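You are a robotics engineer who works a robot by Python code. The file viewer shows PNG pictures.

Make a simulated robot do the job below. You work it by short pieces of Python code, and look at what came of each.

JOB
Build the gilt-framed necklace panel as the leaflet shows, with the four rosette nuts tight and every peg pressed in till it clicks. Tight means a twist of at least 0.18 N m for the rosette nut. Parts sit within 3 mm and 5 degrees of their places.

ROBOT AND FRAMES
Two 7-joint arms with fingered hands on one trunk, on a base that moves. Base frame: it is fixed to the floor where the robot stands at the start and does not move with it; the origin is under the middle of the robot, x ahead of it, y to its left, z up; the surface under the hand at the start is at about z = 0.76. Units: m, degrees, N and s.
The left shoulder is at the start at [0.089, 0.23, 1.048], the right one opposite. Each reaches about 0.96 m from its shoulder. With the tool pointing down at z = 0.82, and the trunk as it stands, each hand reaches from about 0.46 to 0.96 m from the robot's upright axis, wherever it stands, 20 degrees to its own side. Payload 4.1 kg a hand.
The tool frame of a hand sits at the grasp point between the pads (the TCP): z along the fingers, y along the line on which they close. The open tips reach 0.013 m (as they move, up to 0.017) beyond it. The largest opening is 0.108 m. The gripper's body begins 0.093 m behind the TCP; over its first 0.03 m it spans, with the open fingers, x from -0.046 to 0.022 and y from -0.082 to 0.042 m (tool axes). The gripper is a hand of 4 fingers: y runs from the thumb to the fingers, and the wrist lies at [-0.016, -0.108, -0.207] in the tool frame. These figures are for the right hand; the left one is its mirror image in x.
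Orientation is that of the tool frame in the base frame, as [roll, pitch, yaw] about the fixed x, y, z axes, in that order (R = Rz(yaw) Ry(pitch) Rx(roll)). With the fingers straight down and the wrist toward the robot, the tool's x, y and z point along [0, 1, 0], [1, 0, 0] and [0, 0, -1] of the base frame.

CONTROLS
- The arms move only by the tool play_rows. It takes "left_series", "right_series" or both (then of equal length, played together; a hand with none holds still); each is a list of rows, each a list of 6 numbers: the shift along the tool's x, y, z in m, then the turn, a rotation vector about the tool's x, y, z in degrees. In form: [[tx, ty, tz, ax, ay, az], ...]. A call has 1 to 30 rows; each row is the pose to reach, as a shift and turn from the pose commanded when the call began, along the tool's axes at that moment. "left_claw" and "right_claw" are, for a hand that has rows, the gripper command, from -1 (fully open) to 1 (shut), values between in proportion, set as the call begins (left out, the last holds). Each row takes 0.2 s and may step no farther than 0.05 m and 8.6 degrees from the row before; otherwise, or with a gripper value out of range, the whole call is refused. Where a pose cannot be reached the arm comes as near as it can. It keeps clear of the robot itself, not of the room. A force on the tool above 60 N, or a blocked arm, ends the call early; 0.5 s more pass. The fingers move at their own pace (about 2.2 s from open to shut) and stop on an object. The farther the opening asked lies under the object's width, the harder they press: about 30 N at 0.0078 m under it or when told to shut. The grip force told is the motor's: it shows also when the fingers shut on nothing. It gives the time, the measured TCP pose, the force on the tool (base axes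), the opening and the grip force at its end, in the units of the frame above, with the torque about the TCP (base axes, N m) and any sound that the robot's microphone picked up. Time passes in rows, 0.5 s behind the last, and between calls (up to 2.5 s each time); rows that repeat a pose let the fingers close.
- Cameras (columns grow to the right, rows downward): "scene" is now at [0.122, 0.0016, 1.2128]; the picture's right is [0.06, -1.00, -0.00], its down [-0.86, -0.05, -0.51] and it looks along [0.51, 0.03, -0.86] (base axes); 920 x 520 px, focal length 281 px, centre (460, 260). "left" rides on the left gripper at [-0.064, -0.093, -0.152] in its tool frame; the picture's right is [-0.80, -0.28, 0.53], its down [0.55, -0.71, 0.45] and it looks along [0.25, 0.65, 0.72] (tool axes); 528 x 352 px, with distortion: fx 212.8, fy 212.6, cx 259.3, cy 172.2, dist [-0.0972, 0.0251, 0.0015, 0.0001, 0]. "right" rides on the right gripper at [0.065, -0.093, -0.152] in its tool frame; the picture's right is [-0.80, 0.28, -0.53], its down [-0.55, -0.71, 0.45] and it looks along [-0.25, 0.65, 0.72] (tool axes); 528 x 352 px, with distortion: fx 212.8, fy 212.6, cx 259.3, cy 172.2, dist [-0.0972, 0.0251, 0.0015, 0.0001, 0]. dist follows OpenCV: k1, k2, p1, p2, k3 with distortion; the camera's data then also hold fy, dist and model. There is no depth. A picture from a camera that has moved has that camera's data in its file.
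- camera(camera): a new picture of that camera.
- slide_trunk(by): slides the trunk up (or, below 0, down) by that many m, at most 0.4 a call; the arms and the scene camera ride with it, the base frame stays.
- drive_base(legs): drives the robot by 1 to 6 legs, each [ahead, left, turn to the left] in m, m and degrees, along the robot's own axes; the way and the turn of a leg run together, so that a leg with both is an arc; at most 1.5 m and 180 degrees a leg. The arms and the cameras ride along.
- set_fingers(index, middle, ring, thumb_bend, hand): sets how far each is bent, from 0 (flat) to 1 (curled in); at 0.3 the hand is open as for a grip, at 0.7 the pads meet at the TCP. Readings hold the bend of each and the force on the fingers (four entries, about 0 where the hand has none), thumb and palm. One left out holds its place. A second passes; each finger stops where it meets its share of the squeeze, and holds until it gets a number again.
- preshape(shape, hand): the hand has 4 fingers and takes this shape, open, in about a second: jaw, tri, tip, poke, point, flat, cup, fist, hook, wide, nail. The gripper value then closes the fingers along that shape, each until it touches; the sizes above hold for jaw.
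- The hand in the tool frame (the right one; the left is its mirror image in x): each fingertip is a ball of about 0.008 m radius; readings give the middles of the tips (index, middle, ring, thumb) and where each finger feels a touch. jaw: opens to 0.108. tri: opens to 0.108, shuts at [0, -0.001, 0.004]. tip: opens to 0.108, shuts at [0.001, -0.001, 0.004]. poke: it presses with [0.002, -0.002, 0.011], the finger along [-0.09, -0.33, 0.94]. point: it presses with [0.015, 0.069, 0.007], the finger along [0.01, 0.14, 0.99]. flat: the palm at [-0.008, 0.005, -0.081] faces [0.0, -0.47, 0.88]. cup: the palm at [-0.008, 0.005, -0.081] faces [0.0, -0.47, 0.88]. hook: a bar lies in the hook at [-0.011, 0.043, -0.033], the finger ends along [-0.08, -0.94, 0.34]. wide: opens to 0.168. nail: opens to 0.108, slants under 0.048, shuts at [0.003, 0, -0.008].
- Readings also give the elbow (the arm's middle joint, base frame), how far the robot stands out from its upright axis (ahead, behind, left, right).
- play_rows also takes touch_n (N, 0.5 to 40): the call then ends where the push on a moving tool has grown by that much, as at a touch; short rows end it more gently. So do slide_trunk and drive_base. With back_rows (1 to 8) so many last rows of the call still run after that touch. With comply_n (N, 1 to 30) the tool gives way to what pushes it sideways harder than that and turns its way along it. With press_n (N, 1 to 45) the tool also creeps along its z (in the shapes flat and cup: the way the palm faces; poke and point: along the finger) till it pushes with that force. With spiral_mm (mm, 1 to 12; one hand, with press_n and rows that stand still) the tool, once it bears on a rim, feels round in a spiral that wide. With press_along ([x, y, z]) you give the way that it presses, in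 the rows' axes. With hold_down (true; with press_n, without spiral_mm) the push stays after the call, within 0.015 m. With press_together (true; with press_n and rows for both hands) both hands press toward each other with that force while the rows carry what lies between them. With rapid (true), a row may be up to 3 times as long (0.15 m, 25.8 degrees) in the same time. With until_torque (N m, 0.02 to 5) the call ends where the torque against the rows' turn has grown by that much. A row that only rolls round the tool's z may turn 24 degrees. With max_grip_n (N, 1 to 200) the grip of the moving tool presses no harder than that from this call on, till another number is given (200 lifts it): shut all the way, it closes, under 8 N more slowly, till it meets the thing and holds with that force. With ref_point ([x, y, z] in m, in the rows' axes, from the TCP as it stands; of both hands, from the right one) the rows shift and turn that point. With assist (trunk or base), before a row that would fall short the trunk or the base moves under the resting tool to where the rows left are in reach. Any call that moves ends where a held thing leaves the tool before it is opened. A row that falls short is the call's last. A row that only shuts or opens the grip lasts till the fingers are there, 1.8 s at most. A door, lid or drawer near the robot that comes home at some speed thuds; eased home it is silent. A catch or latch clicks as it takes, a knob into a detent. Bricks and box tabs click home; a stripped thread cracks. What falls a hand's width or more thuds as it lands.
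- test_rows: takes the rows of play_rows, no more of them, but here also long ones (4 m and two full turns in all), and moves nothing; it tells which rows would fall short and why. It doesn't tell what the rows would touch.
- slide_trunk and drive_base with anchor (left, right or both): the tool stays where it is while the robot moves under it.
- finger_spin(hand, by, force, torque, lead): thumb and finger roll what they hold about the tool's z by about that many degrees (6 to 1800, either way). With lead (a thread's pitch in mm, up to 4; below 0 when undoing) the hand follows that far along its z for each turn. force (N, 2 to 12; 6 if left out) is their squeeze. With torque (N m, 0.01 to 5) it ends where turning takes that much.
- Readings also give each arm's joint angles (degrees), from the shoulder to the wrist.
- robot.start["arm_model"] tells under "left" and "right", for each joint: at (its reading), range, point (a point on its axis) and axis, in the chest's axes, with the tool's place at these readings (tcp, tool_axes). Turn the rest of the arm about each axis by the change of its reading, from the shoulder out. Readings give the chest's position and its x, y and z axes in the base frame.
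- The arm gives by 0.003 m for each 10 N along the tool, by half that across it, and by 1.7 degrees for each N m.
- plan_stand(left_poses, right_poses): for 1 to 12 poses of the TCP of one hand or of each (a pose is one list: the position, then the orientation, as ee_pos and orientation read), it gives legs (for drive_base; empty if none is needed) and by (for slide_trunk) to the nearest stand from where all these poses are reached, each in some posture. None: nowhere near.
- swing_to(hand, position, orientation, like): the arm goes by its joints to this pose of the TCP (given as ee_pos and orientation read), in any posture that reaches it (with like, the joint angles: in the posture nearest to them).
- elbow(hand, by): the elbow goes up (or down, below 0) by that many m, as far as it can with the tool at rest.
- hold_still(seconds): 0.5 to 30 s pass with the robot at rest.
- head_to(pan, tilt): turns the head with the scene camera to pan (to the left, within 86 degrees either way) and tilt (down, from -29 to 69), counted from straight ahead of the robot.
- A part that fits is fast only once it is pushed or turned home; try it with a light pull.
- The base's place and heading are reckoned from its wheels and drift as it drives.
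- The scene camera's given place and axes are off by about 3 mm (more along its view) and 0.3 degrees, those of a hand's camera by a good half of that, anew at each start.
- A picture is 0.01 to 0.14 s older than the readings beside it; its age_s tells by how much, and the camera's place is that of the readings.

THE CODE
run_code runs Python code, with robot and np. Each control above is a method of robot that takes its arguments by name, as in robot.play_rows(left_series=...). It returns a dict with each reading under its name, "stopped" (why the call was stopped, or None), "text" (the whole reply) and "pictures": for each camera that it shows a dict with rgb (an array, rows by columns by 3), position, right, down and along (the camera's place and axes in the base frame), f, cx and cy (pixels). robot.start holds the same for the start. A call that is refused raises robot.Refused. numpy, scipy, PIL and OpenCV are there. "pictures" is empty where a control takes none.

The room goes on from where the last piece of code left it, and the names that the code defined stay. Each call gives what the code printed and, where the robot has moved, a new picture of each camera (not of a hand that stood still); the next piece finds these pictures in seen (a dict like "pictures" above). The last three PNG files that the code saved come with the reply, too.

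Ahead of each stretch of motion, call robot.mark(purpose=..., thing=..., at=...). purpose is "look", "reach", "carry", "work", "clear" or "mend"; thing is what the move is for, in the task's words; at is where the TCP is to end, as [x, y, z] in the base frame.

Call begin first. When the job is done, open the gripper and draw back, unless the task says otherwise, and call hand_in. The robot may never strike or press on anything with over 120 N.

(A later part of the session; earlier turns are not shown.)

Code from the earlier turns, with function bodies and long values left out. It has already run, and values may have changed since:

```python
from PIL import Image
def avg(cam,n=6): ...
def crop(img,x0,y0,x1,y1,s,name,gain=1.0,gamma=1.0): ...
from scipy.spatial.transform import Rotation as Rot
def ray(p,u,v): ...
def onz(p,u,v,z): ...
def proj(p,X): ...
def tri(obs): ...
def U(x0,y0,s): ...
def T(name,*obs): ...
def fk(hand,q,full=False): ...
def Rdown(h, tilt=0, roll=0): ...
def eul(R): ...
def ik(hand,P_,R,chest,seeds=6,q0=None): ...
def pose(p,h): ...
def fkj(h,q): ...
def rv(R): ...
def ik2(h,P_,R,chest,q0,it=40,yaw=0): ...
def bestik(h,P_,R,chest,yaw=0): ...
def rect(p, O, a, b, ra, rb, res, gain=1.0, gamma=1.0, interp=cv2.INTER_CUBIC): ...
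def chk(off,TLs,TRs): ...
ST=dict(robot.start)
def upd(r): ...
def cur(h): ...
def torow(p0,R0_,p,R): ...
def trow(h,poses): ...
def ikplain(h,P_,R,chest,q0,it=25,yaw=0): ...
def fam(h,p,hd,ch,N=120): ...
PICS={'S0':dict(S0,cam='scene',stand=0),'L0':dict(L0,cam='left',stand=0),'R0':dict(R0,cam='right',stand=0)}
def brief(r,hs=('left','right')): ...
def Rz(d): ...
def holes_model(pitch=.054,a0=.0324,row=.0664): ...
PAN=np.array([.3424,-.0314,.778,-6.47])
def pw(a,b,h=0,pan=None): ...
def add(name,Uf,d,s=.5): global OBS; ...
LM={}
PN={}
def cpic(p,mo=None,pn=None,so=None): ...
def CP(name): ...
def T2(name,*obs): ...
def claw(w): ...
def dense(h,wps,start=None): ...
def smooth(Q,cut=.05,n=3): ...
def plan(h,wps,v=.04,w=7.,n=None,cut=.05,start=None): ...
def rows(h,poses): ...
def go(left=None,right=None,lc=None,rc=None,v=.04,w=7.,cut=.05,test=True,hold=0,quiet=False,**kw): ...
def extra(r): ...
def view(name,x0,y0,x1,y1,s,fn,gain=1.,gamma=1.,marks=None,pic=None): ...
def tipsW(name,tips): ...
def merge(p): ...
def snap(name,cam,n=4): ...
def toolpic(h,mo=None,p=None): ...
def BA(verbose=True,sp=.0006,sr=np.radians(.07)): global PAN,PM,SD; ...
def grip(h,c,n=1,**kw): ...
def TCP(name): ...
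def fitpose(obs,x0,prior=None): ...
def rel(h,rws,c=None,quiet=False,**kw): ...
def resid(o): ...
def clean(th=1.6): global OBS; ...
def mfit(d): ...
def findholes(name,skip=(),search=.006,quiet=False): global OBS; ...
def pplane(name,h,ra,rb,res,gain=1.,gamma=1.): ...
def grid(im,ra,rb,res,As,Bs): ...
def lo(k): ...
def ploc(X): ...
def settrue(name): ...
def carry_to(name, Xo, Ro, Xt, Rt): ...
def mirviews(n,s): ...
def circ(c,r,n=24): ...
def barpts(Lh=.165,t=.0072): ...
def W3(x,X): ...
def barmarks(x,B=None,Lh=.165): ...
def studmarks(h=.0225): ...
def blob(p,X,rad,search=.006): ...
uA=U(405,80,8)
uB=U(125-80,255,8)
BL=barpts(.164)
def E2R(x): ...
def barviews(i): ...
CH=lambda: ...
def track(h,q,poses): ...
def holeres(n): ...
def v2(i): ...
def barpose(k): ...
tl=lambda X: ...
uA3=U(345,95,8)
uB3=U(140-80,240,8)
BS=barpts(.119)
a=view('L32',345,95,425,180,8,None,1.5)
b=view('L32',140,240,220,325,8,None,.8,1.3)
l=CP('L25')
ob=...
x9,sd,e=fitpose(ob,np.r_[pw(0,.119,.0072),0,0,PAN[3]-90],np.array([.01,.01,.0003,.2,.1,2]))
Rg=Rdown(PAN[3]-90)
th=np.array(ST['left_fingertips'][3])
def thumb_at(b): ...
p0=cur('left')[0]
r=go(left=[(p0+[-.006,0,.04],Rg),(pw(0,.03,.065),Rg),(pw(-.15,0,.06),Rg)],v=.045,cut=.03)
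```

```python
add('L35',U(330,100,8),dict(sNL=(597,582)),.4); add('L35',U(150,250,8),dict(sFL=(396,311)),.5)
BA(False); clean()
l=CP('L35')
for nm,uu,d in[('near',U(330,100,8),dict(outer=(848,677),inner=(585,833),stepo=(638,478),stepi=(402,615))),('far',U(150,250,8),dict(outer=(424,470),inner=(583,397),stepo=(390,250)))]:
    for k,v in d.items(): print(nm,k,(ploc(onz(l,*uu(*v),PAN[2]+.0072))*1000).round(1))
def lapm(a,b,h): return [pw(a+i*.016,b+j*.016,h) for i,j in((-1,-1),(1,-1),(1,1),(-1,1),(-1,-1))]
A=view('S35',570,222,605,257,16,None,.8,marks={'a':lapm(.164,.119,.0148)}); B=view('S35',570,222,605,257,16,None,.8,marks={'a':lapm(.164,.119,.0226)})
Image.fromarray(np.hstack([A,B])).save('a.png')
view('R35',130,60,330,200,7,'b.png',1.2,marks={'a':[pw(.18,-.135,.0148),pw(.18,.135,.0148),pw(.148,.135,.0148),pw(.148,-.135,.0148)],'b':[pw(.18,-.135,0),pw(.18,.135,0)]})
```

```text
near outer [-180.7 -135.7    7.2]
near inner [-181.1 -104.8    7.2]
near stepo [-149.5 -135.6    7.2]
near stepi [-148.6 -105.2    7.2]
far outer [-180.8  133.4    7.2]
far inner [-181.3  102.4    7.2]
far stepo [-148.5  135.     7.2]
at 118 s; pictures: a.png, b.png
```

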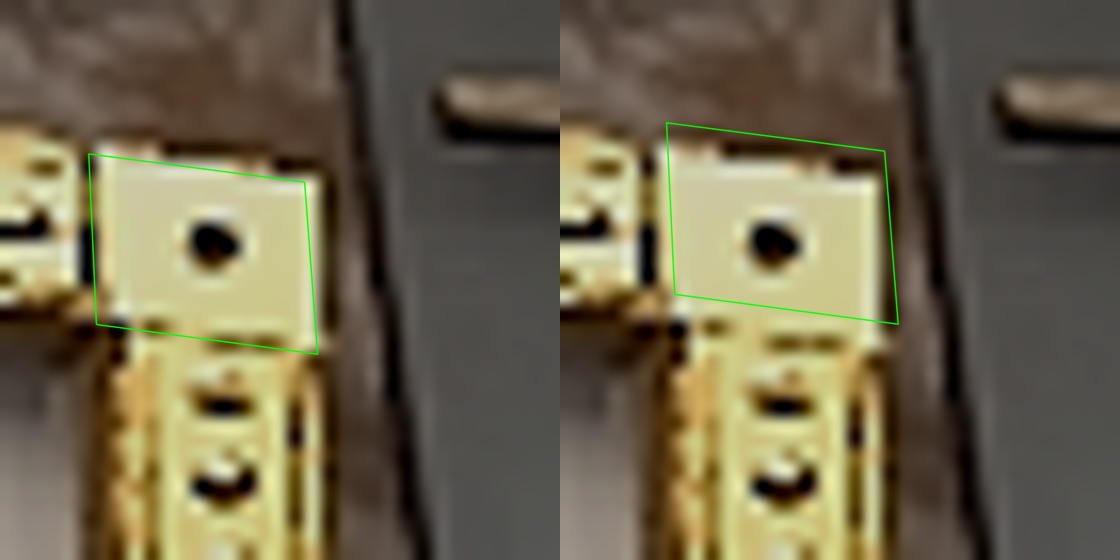

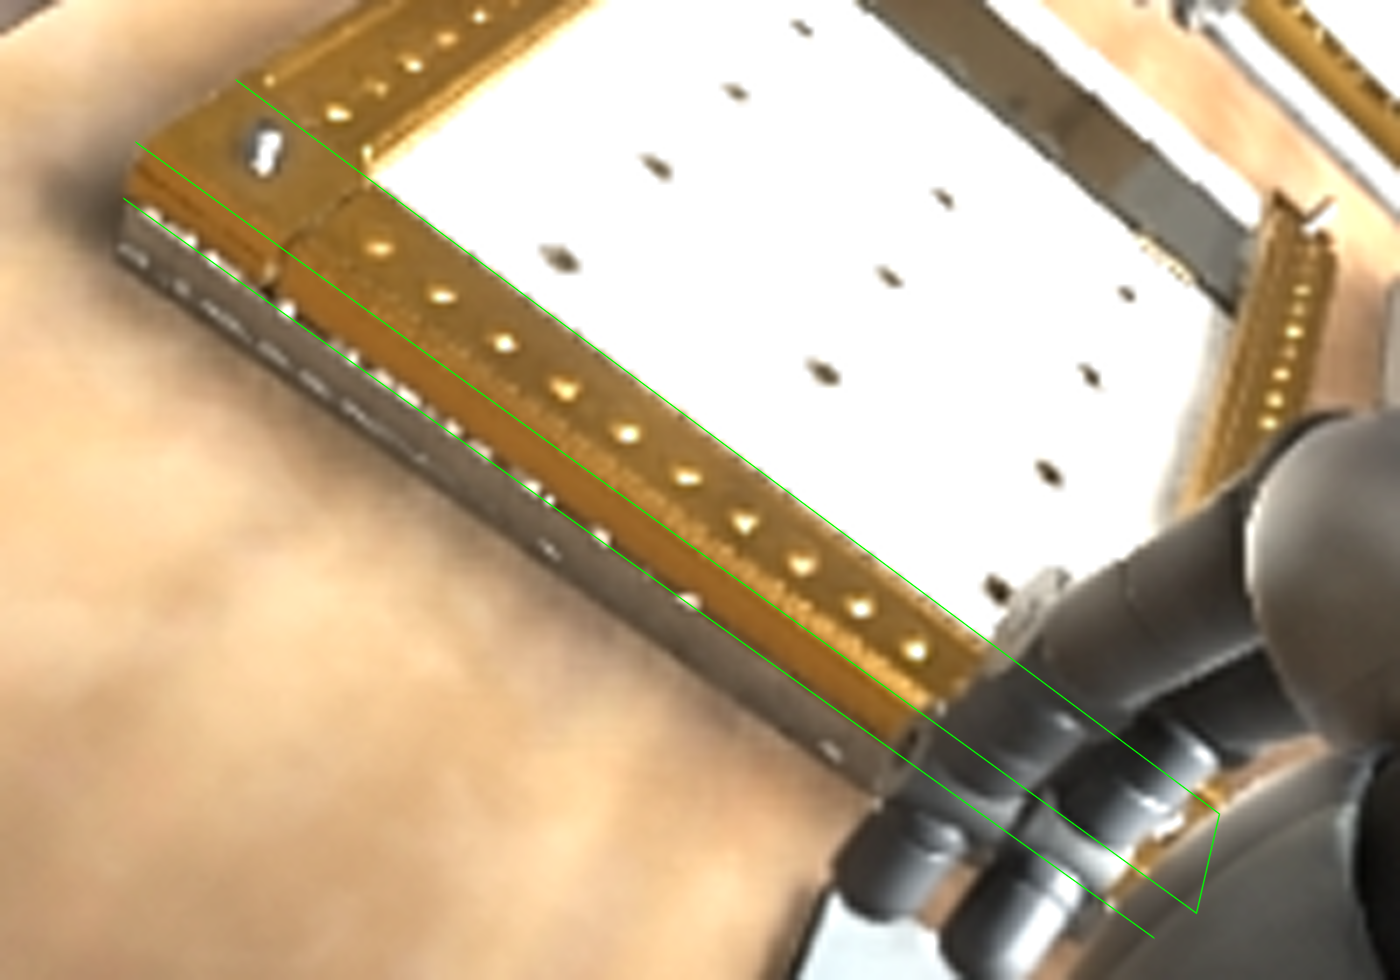

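```python
Sc,Sh=barpose('S2'); Rg=Rdown(Sh-90); g=Sc-Rg@[.002,-.001,0]; g[2]=.7850
robot.mark(purpose='reach',thing='short frame bar (left side)',at=g.tolist())
settrue('L35')
r=go(left=[([.44,.29,.86],-102),([g[0],g[1],.84],Rg),(g,Rg)],v=.035,cut=.025,lc=claw(.052))
if r:
    snap('L36','left'); view('L36',130,60,480,330,3,'a.png',marks={k:LM[k] for k in['S2n','S2f']})
    P_,R_=TCP('L36'); print([R_.T@(LM[k]-P_) for k in('S2n','S2f')],r['left_finger forces'])
```

```text
t=120.8 stopped=None
 left: p=[0.543, 0.3156, 0.7849] o=[-179.8, 0.2, -14.7] F=[0.8, 1.1, 0.0] T=[0.03, 0.05, -0.01] w=0.0523 g=0.0 q=[59.9, 55.6, -65.2, 82.6, 116.2, -69.0, -76.7]
  >> left joints allow a turn about the tool's z of: [120.0, -210.0]
[array([-0.1181, -0.0006,  0.0003]), array([ 0.12  , -0.    , -0.0004])] [0.0, 0.0, 0.0, 0.0, 0.0, 0.1]
at 121 s; pictures: scene, left, a.png
```

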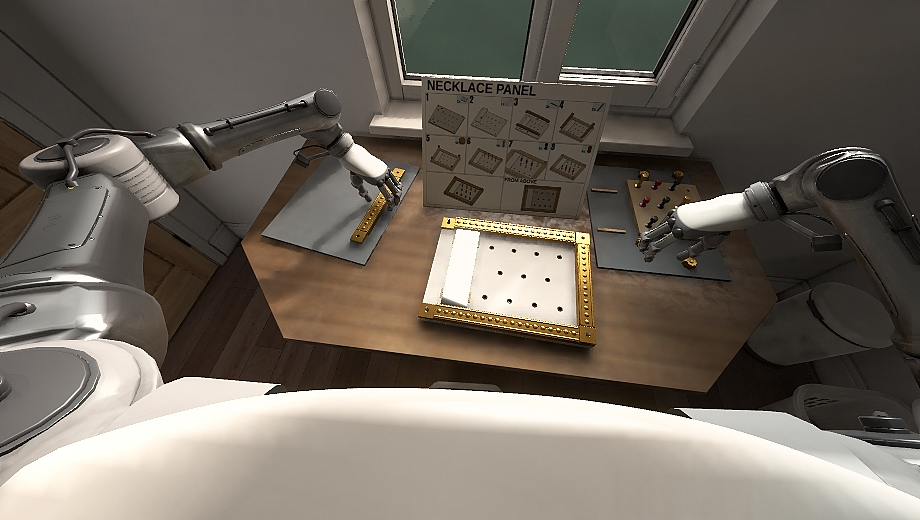

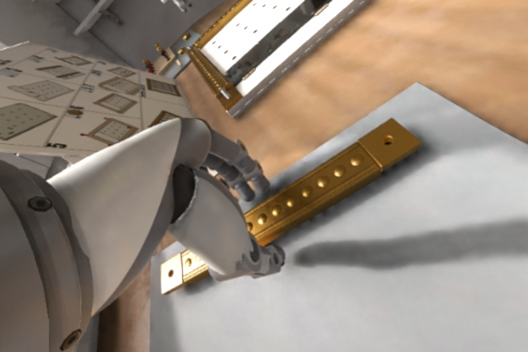

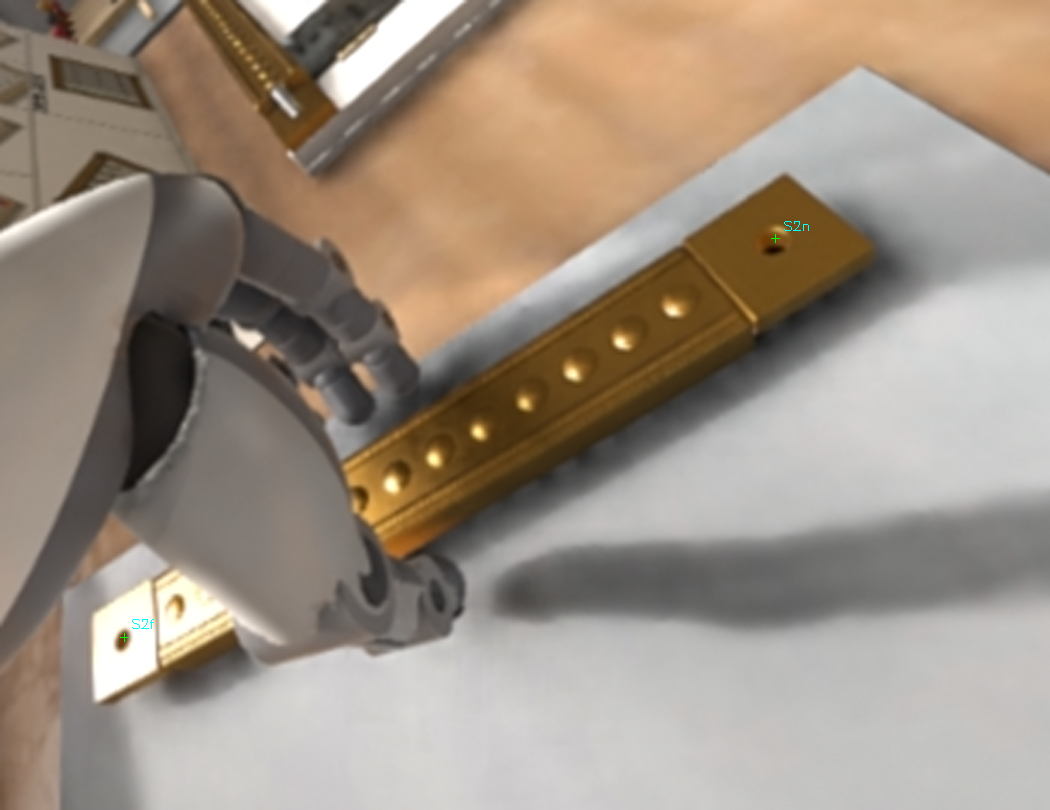

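```python
r=rel('left',[[0]*6]*2,c=1.0,max_grip_n=26)
hd=PAN[3]-90; Rn=Rdown(hd); tg=pw(-.164,0,0)-Rn@[.001,-.001,0]
robot.mark(purpose='carry',thing='short frame bar (left side)',at=[tg[0],tg[1],.797])
p0=cur('left')[0]
r=go(left=[([p0[0],p0[1],.835],Sh-90),([.385,.29,.842],-101),([tg[0],tg[1],.836],hd),([tg[0],tg[1],.8165],hd)],v=.035,w=6,cut=.03)
if r:
    print(r['left_fingertips'],r['left_finger forces'])
    snap('L37','left'); snap('R37','right'); snap('S37','scene'); [findholes(n) for n in('L37','R37','S37')]; [holeres(n) for n in('L37','R37','S37')]
    def v4(i):
        a=view('L'+i,345,95,425,180,8,None,1.2,marks=None); b=view('L'+i,140,240,220,325,8,None,1.,marks=None)
        Image.fromarray(np.hstack([a,b])).save('a.png')
        view('S'+i,400,200,480,330,9,'c.png')
    v4('37')
```

```text
t=122.9 stopped=None
 left: p=[0.5429, 0.3158, 0.7848] o=[-179.8, 0.2, -14.7] F=[0.4, -0.2, -0.3] T=[0.0, -0.01, 0.01] w=0.023 g=25.6 q=[59.9, 55.7, -65.2, 82.7, 116.2, -68.9, -76.6]
  >> left joints allow a turn about the tool's z of: [120.0, -210.0]
  tips [[-0.0091, 0.0173, 0.0044], [0.0095, 0.0192, 0.004], [0.0283, 0.0189, -0.0005], [0.001, -0.0232, 0.0029]] [15.5, 6.0, 4.1, 0.1, 25.8, 0.0]
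t=125.8 stopped=None
 left: p=[0.3592, 0.136, 0.8169] o=[179.9, -0.2, -6.9] F=[0.7, 0.4, -0.2] T=[0.02, 0.02, -0.01] w=0.0221 g=26.1 q=[59.4, 58.5, -75.5, 131.9, 78.8, -46.5, -15.3]
  >> left joints allow a turn about the tool's z of: [200.0, -100.0]
[[-0.009, 0.019, 0.0044], [0.0098, 0.019, 0.0046], [0.0273, 0.0185, -0.0003], [0.001, -0.0232, 0.0029]] [15.2, 5.8, 4.4, 0.1, 25.6, 0.0]
L37 ['n1', 'n2', 'n3', 'n4', 'm1', 'm2', 'm3']
R37 ['h1', 'n1', 'h2', 'n2', 'h3', 'n3', 'n4', 'm1', 'm2', 'm3']
S37 ['h1', 'n1', 'h2', 'n2', 'h3', 'n3', 'h4', 'n4', 'm1', 'm2', 'm3']
L37 7 [ 0.21 -0.16]
R37 10 [ 0.08 -0.08]
S37 11 [-0.02 -0.02]
at 126 s; pictures: scene, left, a.png, c.png
```

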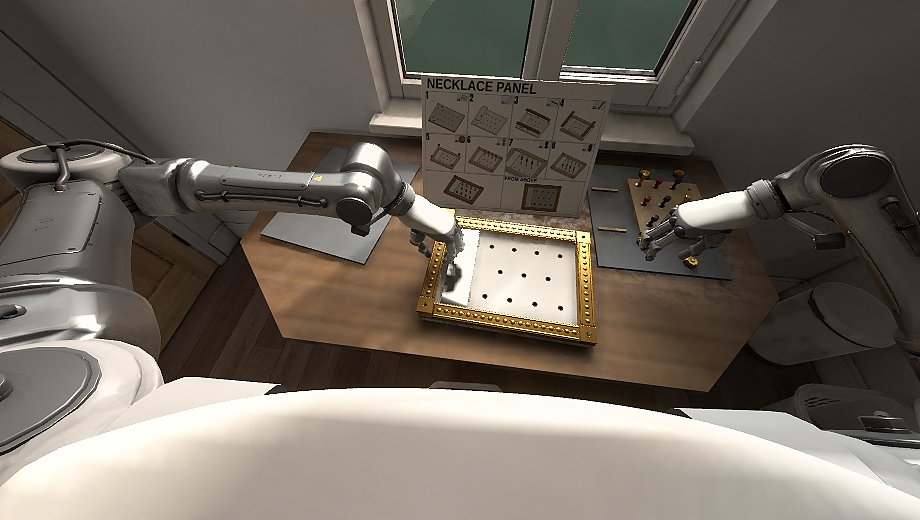

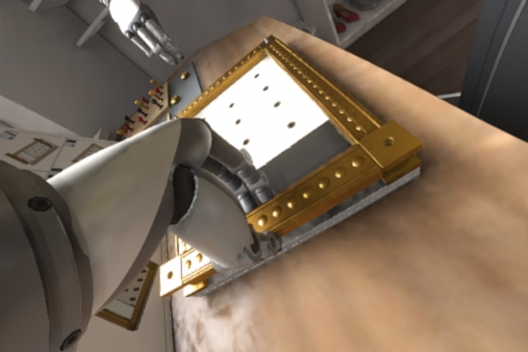

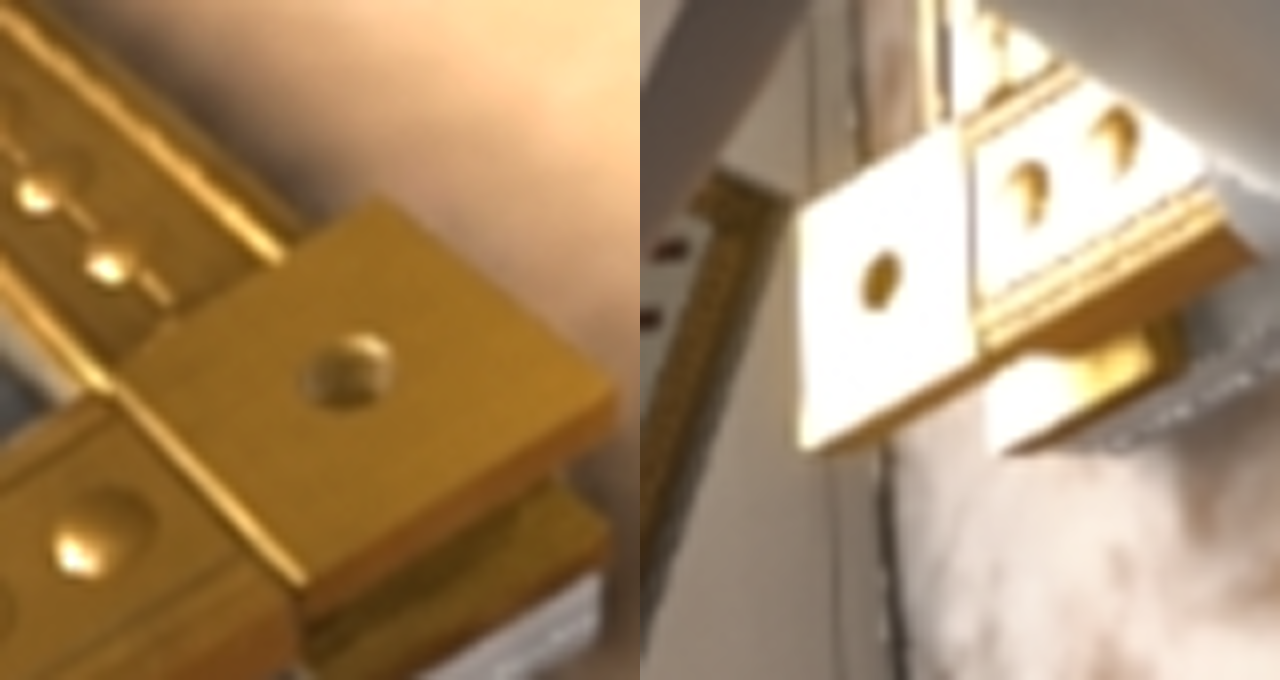

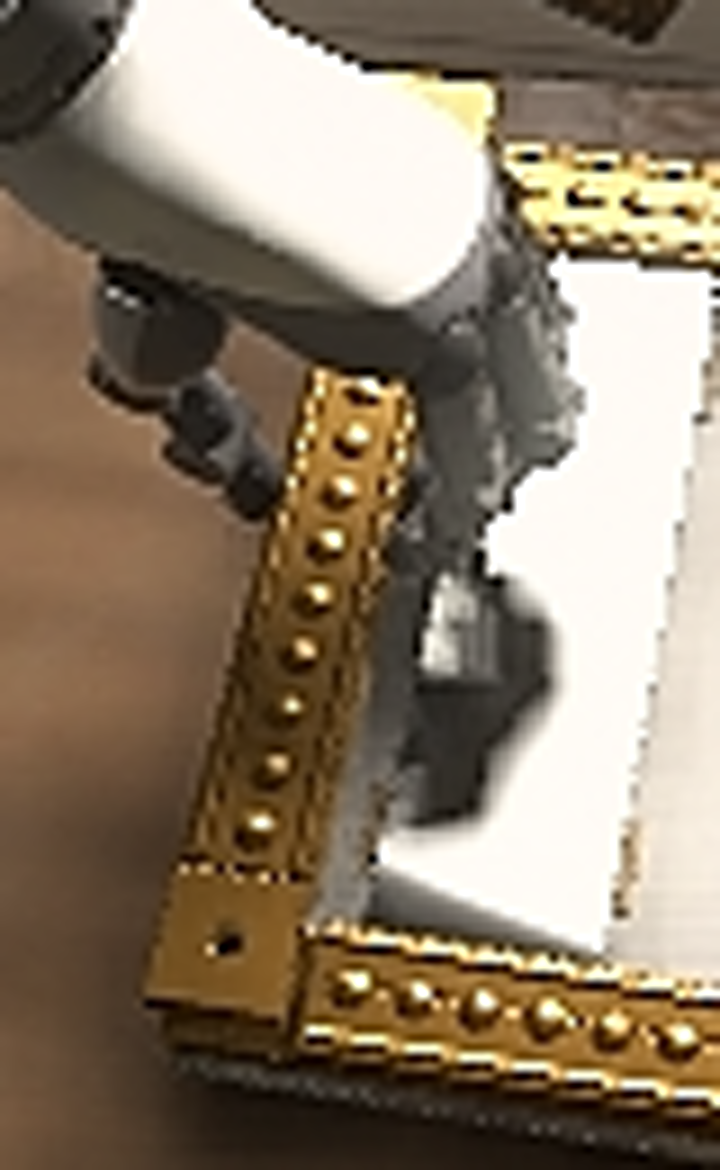

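```python
BA(False); clean(); uS4=U(400,200,9)
l,rr,s=CP('L37'),CP('R37'),CP('S37'); P_,R_=TCP('L37')
ob=[(l,BS['hf'],uA3(349,372),.35),(l,BS['fi'],uA3(378,196),.3),(l,BS['fo'],uA3(617,385),.3),(l,BS['no'],uB3(803,452),.4),(l,BS['ni'],uB3(799,212),.4),(l,BS['hn'],uB3(881,281),.3),
    (s,BS['hf'],uS4(227,943),.3),(s,BS['ni'],uS4(496,84),.4),(s,BS['fo'],uS4(146,996),.5)]
x,sd,e=fitpose(ob,np.r_[P_,0,0,PAN[3]-180],np.array([.01,.01,.01,1,5,5])); print(x,sd,e.round(1))
for k in('hf','hn'): print(k,ploc(W3(x,BS[k]))*1000)
BX=x; print('in tool',[R_.T@(W3(x,BS[k])-P_) for k in('hf','hn')]); print(PN['L37'],P_)
view('R37',230,15,335,115,10,'b.png',1.2,marks=barmarks(x,Lh=.119))
```

```text
[   0.3614    0.1378    0.816    -0.5685    1.1796 -186.4181] [0.0002 0.0001 0.0002 0.6034 0.1555 0.0944] [-1.7  1.8 -0.1 -1.5  1.4  0.2 -0.7  0.6  0.5 -0.2 -0.  -0.1  1.3  0.4  0.5  0.6 -0.4  0.9  0.2  0.2 -0.1 -0.6  0.2  0.1]
hf [-164.2954 -119.6214   32.976 ]
hn [-165.6228  118.3244   37.8754]
in tool [array([-0.1172, -0.0009,  0.0029]), array([ 0.1207, -0.0027, -0.0014])]
[-0.0003  0.0003  0.0001 -0.0003  0.0002 -0.0003] [0.3595 0.1362 0.8168]
at 126 s; pictures: b.png
```

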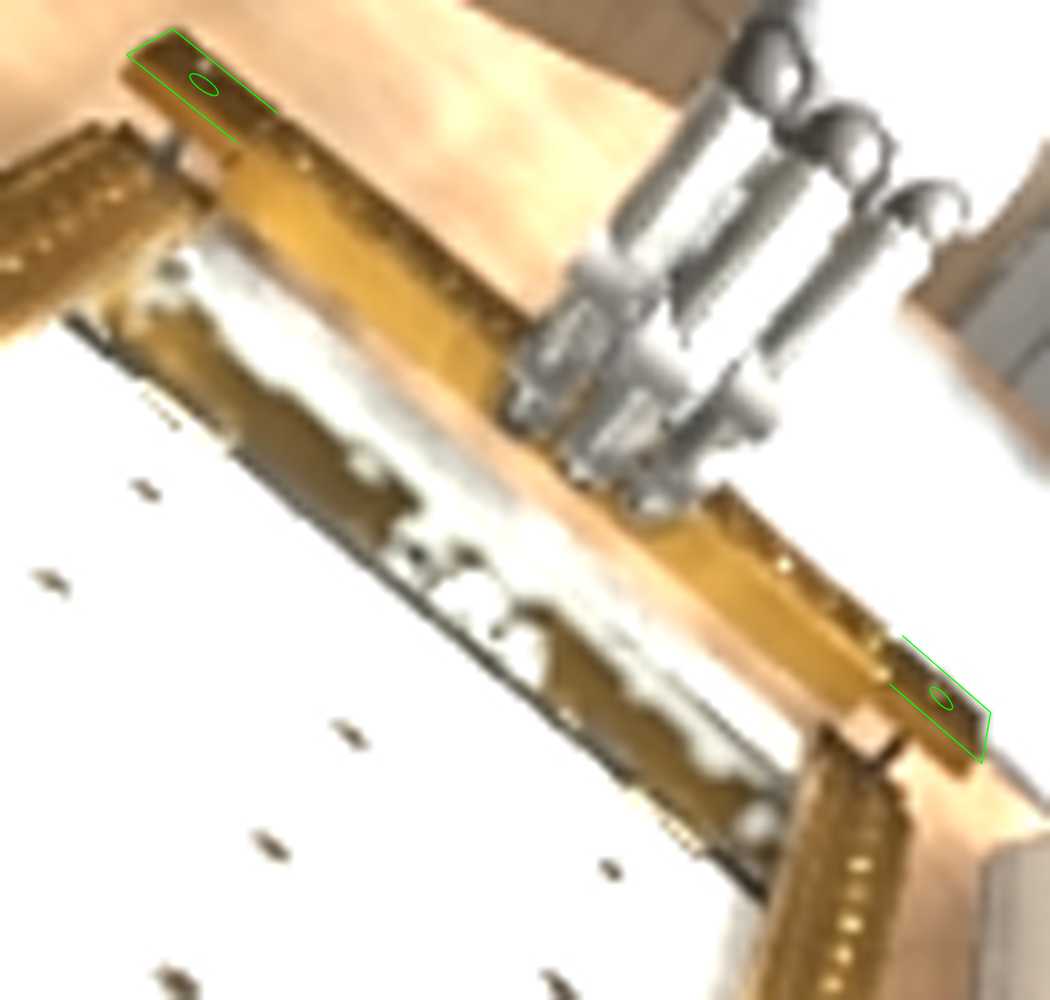

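```python
RtS=Rot.from_euler('xyz',[0,-.5,PAN[3]-180],degrees=True).as_matrix()
def bp(a,b,h): return carry_to('L37',BX[:3],E2R(BX),pw(a,b,h),RtS)
ps=[bp(-.1643,-.0004,h) for h in(.035,.0345,.0335,.032,.0305,.029)]+[bp(-.1648,-.0008,h) for h in(.0275,.026,.0245,.023,.0215,.02,.0185,.017,.0155,.014,.0125)]
rw=rows('left',ps); rw=[[v*.5 for v in rw[0]]]+rw
r=rel('left',rw,touch_n=4)
snap('L38','left'); snap('R38','right'); snap('S38','scene'); [findholes(n) for n in('L38','R38','S38')]
v4('38'); view('R38',230,15,335,115,10,'b.png',1.2)
```

```text
t=129.0 stopped=stopped in row 14 (left hand): the force on the tool changed by as much as was asked; the commanded pose now lies on the row's line, as far along as the tool got
 left: p=[0.3612, 0.1363, 0.8044] o=[179.2, 1.3, -7.0] F=[0.2, -0.7, -0.2] T=[0.01, -0.05, -0.04] w=0.0225 g=26.3 q=[58.6, 57.6, -75.8, 129.8, 80.9, -45.9, -17.6]
  >> left joints allow a turn about the tool's z of: [240.0, -110.0]
  >> stopped in row 14 (left hand): the force on the tool changed by as much as was asked; the commanded pose now lies on the row's line, as far along as the tool got
  tips [[-0.009, 0.019, 0.0044], [0.0098, 0.019, 0.0046], [0.0273, 0.0185, -0.0003], [0.001, -0.0232, 0.0029]] [14.8, 5.9, 4.9, 0.0, 25.4, 0.1]
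L38 ['n1', 'n2', 'n3', 'n4', 'm1', 'm2', 'm3']
R38 ['h1', 'h2', 'h3', 'n3', 'n4', 'm1', 'm2', 'm3']
S38 ['h1', 'n1', 'h2', 'n2', 'h3', 'n3', 'h4', 'n4', 'm1', 'm2', 'm3']
at 129 s; pictures: scene, left, a.png, c.png, b.png
```

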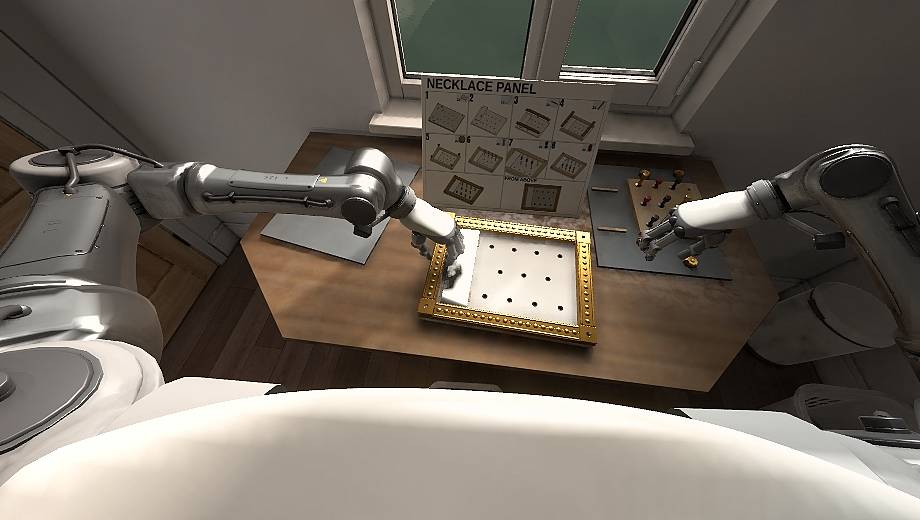

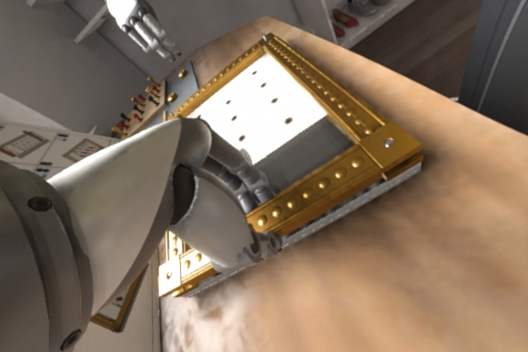

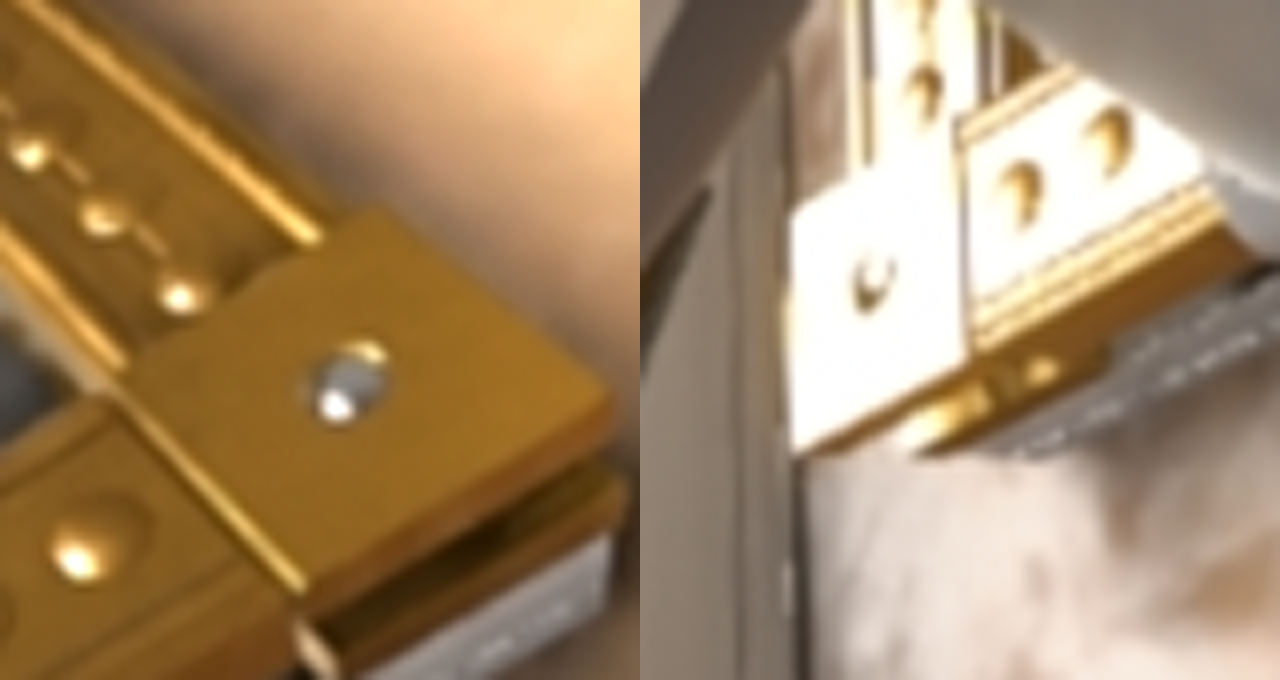

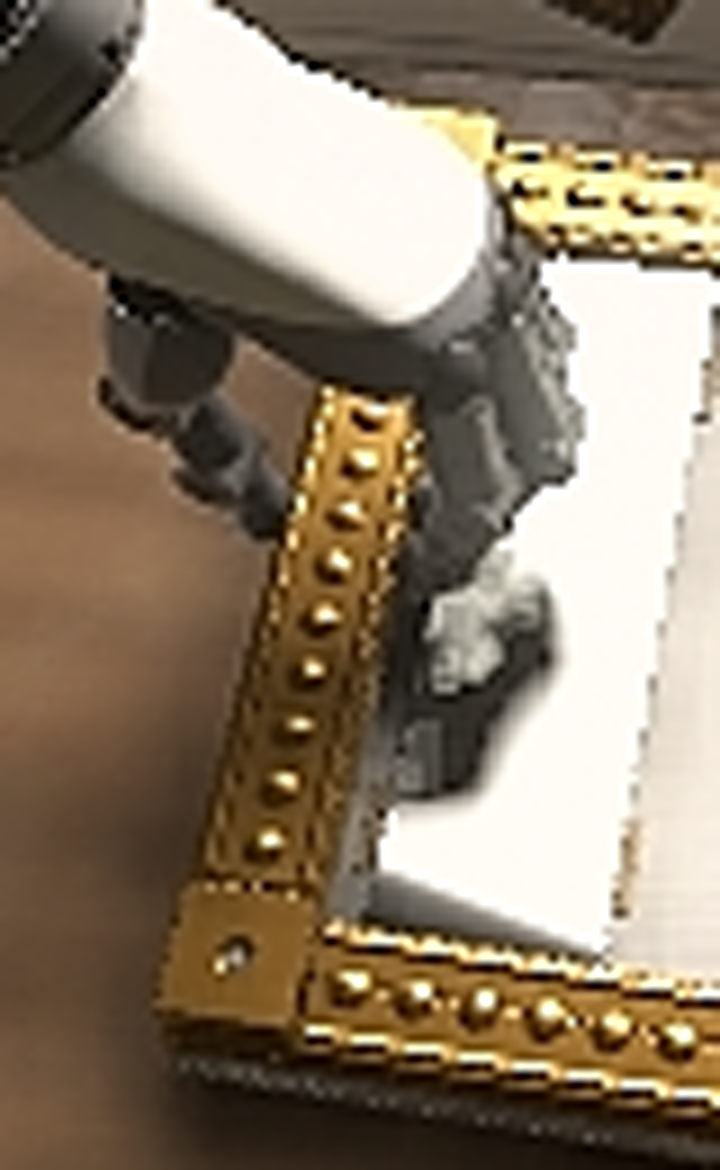

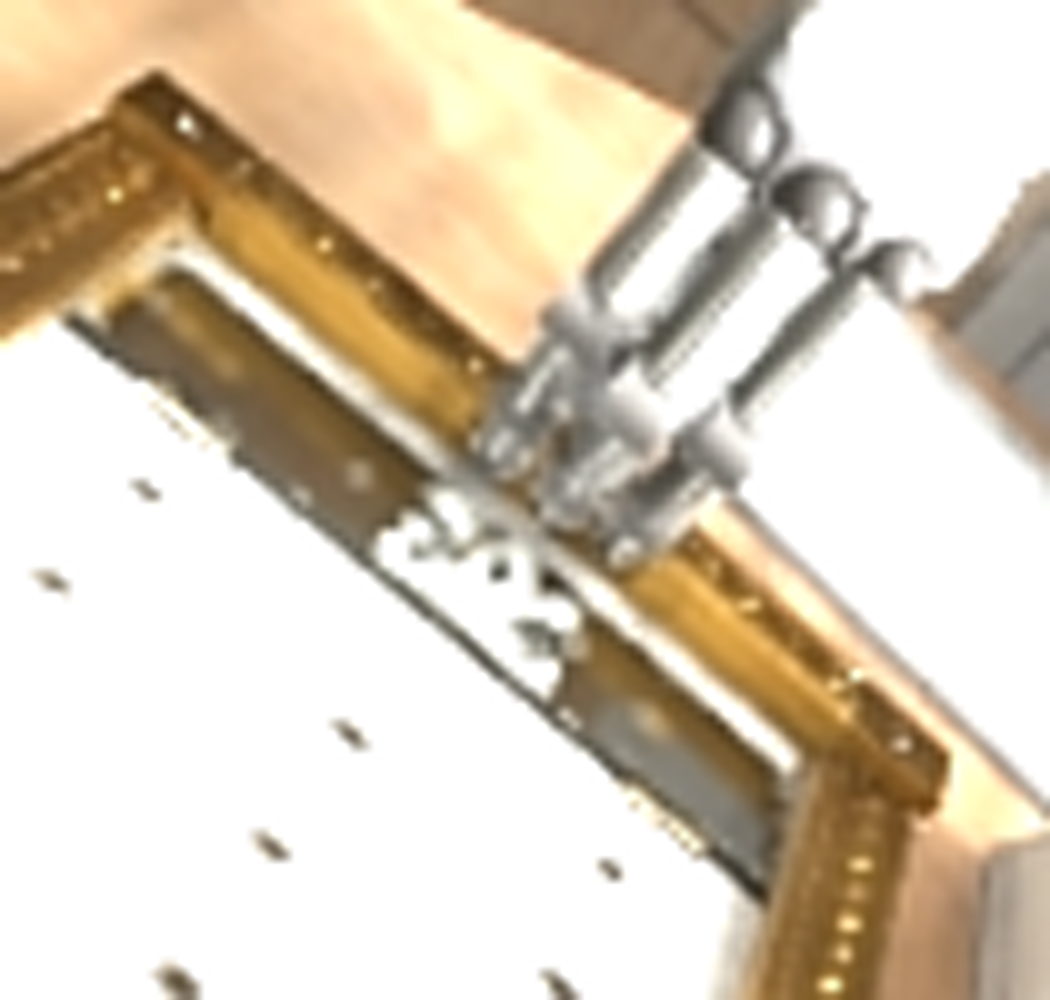

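```python
BA(False); clean()
l,rr,s=CP('L38'),CP('R38'),CP('S38'); P_,R_=TCP('L38'); uR4=U(230,15,10)
ob=[(l,BS['hf'],uA3(349,382),.4),(l,BS['fi'],uA3(378,204),.3),(l,BS['fo'],uA3(616,395),.3),(l,BS['no'],uB3(793,458),.4),(l,BS['ni'],uB3(789,214),.4),(l,BS['hn'],uB3(874,283),.35),
    (s,BS['hf'],uS4(234,957),.4),(s,BS['ni'],uS4(496,120),.4),(rr,BS['fo'],uR4(158,68),.4),(rr,BS['no'],uR4(950,760),.5)]
x,sd,e=fitpose(ob,BX,np.array([.01,.01,.02,1,5,5])); print(x,sd,e.round(1))
for k in('hf','hn'): print(k,ploc(W3(x,BS[k]))*1000)
BX=x; print('in tool',[R_.T@(W3(x,BS[k])-P_) for k in('hf','hn')])
sh=lambda s_:W3(x,[(s_*.135,-.016,0),(s_*.135,-.016,-.0074),(s_*.103,-.016,-.0074),(s_*.103,-.016,-.0148),(s_*.08,-.016,-.0148)])
lb=lambda s_:[pw(-.18,s_*.135,0),pw(-.18,s_*.135,.0072),pw(-.18,s_*.103,.0072),pw(-.18,s_*.103,0)]
A=view('L38',365,140,430,200,10,None,1.3,.8); B=view('L38',365,140,430,200,10,None,1.3,.8,marks={'a':sh(1),'b':lb(-1)})
C=view('L38',152,260,217,320,10,None,1.,.8); D=view('L38',152,260,217,320,10,None,1.,.8,marks={'a':sh(-1),'b':lb(1)})
Image.fromarray(np.vstack([np.hstack([A,B]),np.hstack([C,D])])).save('a.png')
```

```text
[   0.3626    0.1375    0.8037   -0.0877    0.2071 -186.4153] [0.0003 0.0002 0.0002 0.5907 0.1587 0.1   ] [-1.5  1.1 -0.2 -0.6  1.2 -0.  -0.4 -0.1  1.2 -0.  -0.1  0.2  0.6 -0.2  0.9 -0.7 -0.6  0.3  0.6 -1.5  0.1 -0.  -0.6  0.5 -0.2  0. ]
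hf [-164.157  -118.4467   22.7268]
hn [-165.5221  119.5478   23.587 ]
in tool [array([-0.1171, -0.001 ,  0.0041]), array([ 0.1208, -0.0031, -0.0024])]
at 129 s; pictures: a.png
```

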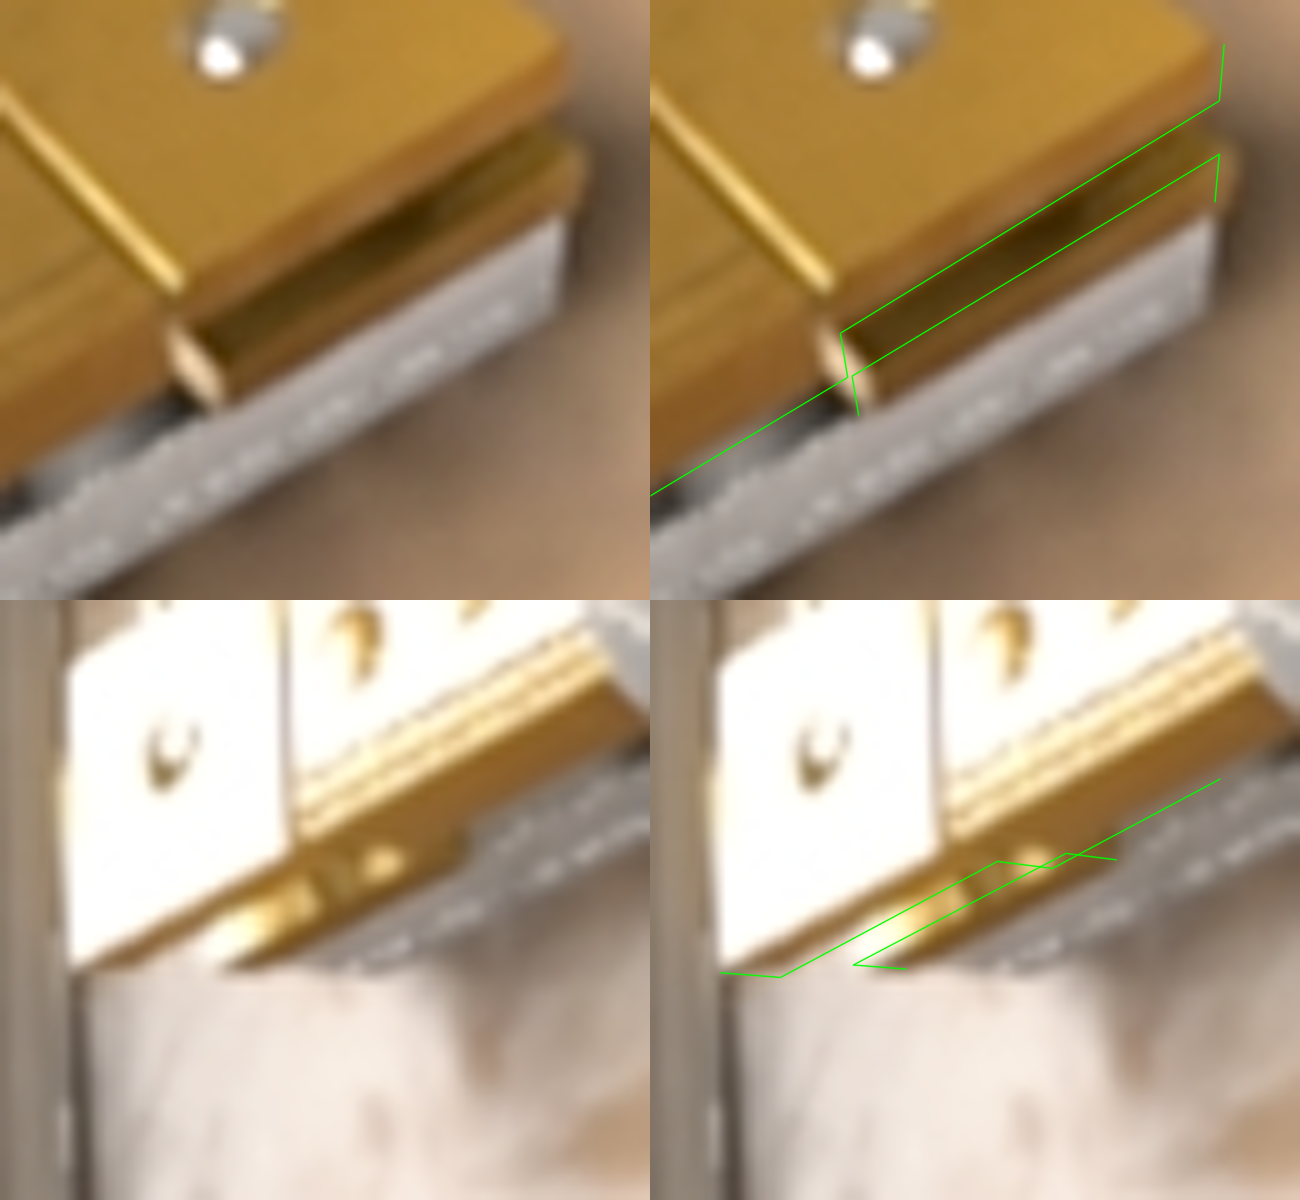

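```python
import time
from PIL import Image
print(brief(ST))
print(cur('left'))
print(PICS['S38'].keys())
view('S38',160,60,920,520,1.8,'s.png')
view('L38',0,0,528,352,2.4,'l.png')
view('R38',0,0,528,352,2.4,'r.png')
```

```text
t=129.0 stopped=stopped in row 14 (left hand): the force on the tool changed by as much as was asked; the commanded pose now lies on the row's line, as far along as the tool got
 left: p=[0.3612, 0.1363, 0.8044] o=[179.2, 1.3, -7.0] F=[0.2, -0.7, -0.2] T=[0.01, -0.05, -0.04] w=0.0225 g=26.3 q=[58.6, 57.6, -75.8, 129.8, 80.9, -45.9, -17.6]
 right: p=[0.3595, -0.3339, 0.86] o=[179.8, -0.2, 174.8] F=[-0.1, 0.1, -0.6] T=[0.0, 0.02, 0.01] w=0.0499 g=0.1 q=[5.3, 62.9, 5.3, 120.6, 101.1, -89.5, -50.5]
None
(array([0.3612, 0.1363, 0.8044]), array([[ 0.9923, -0.1215, -0.0242],
       [-0.1218, -0.9925, -0.0111],
       [-0.0227,  0.014 , -0.9996]]))
dict_keys(['position', 'right', 'down', 'along', 'f', 'cx', 'cy', 'age_s', 'rgb', 'std', 'cam', 'stand', 'epoch', '_C'])
at 129 s; pictures: s.png, l.png, r.png
```

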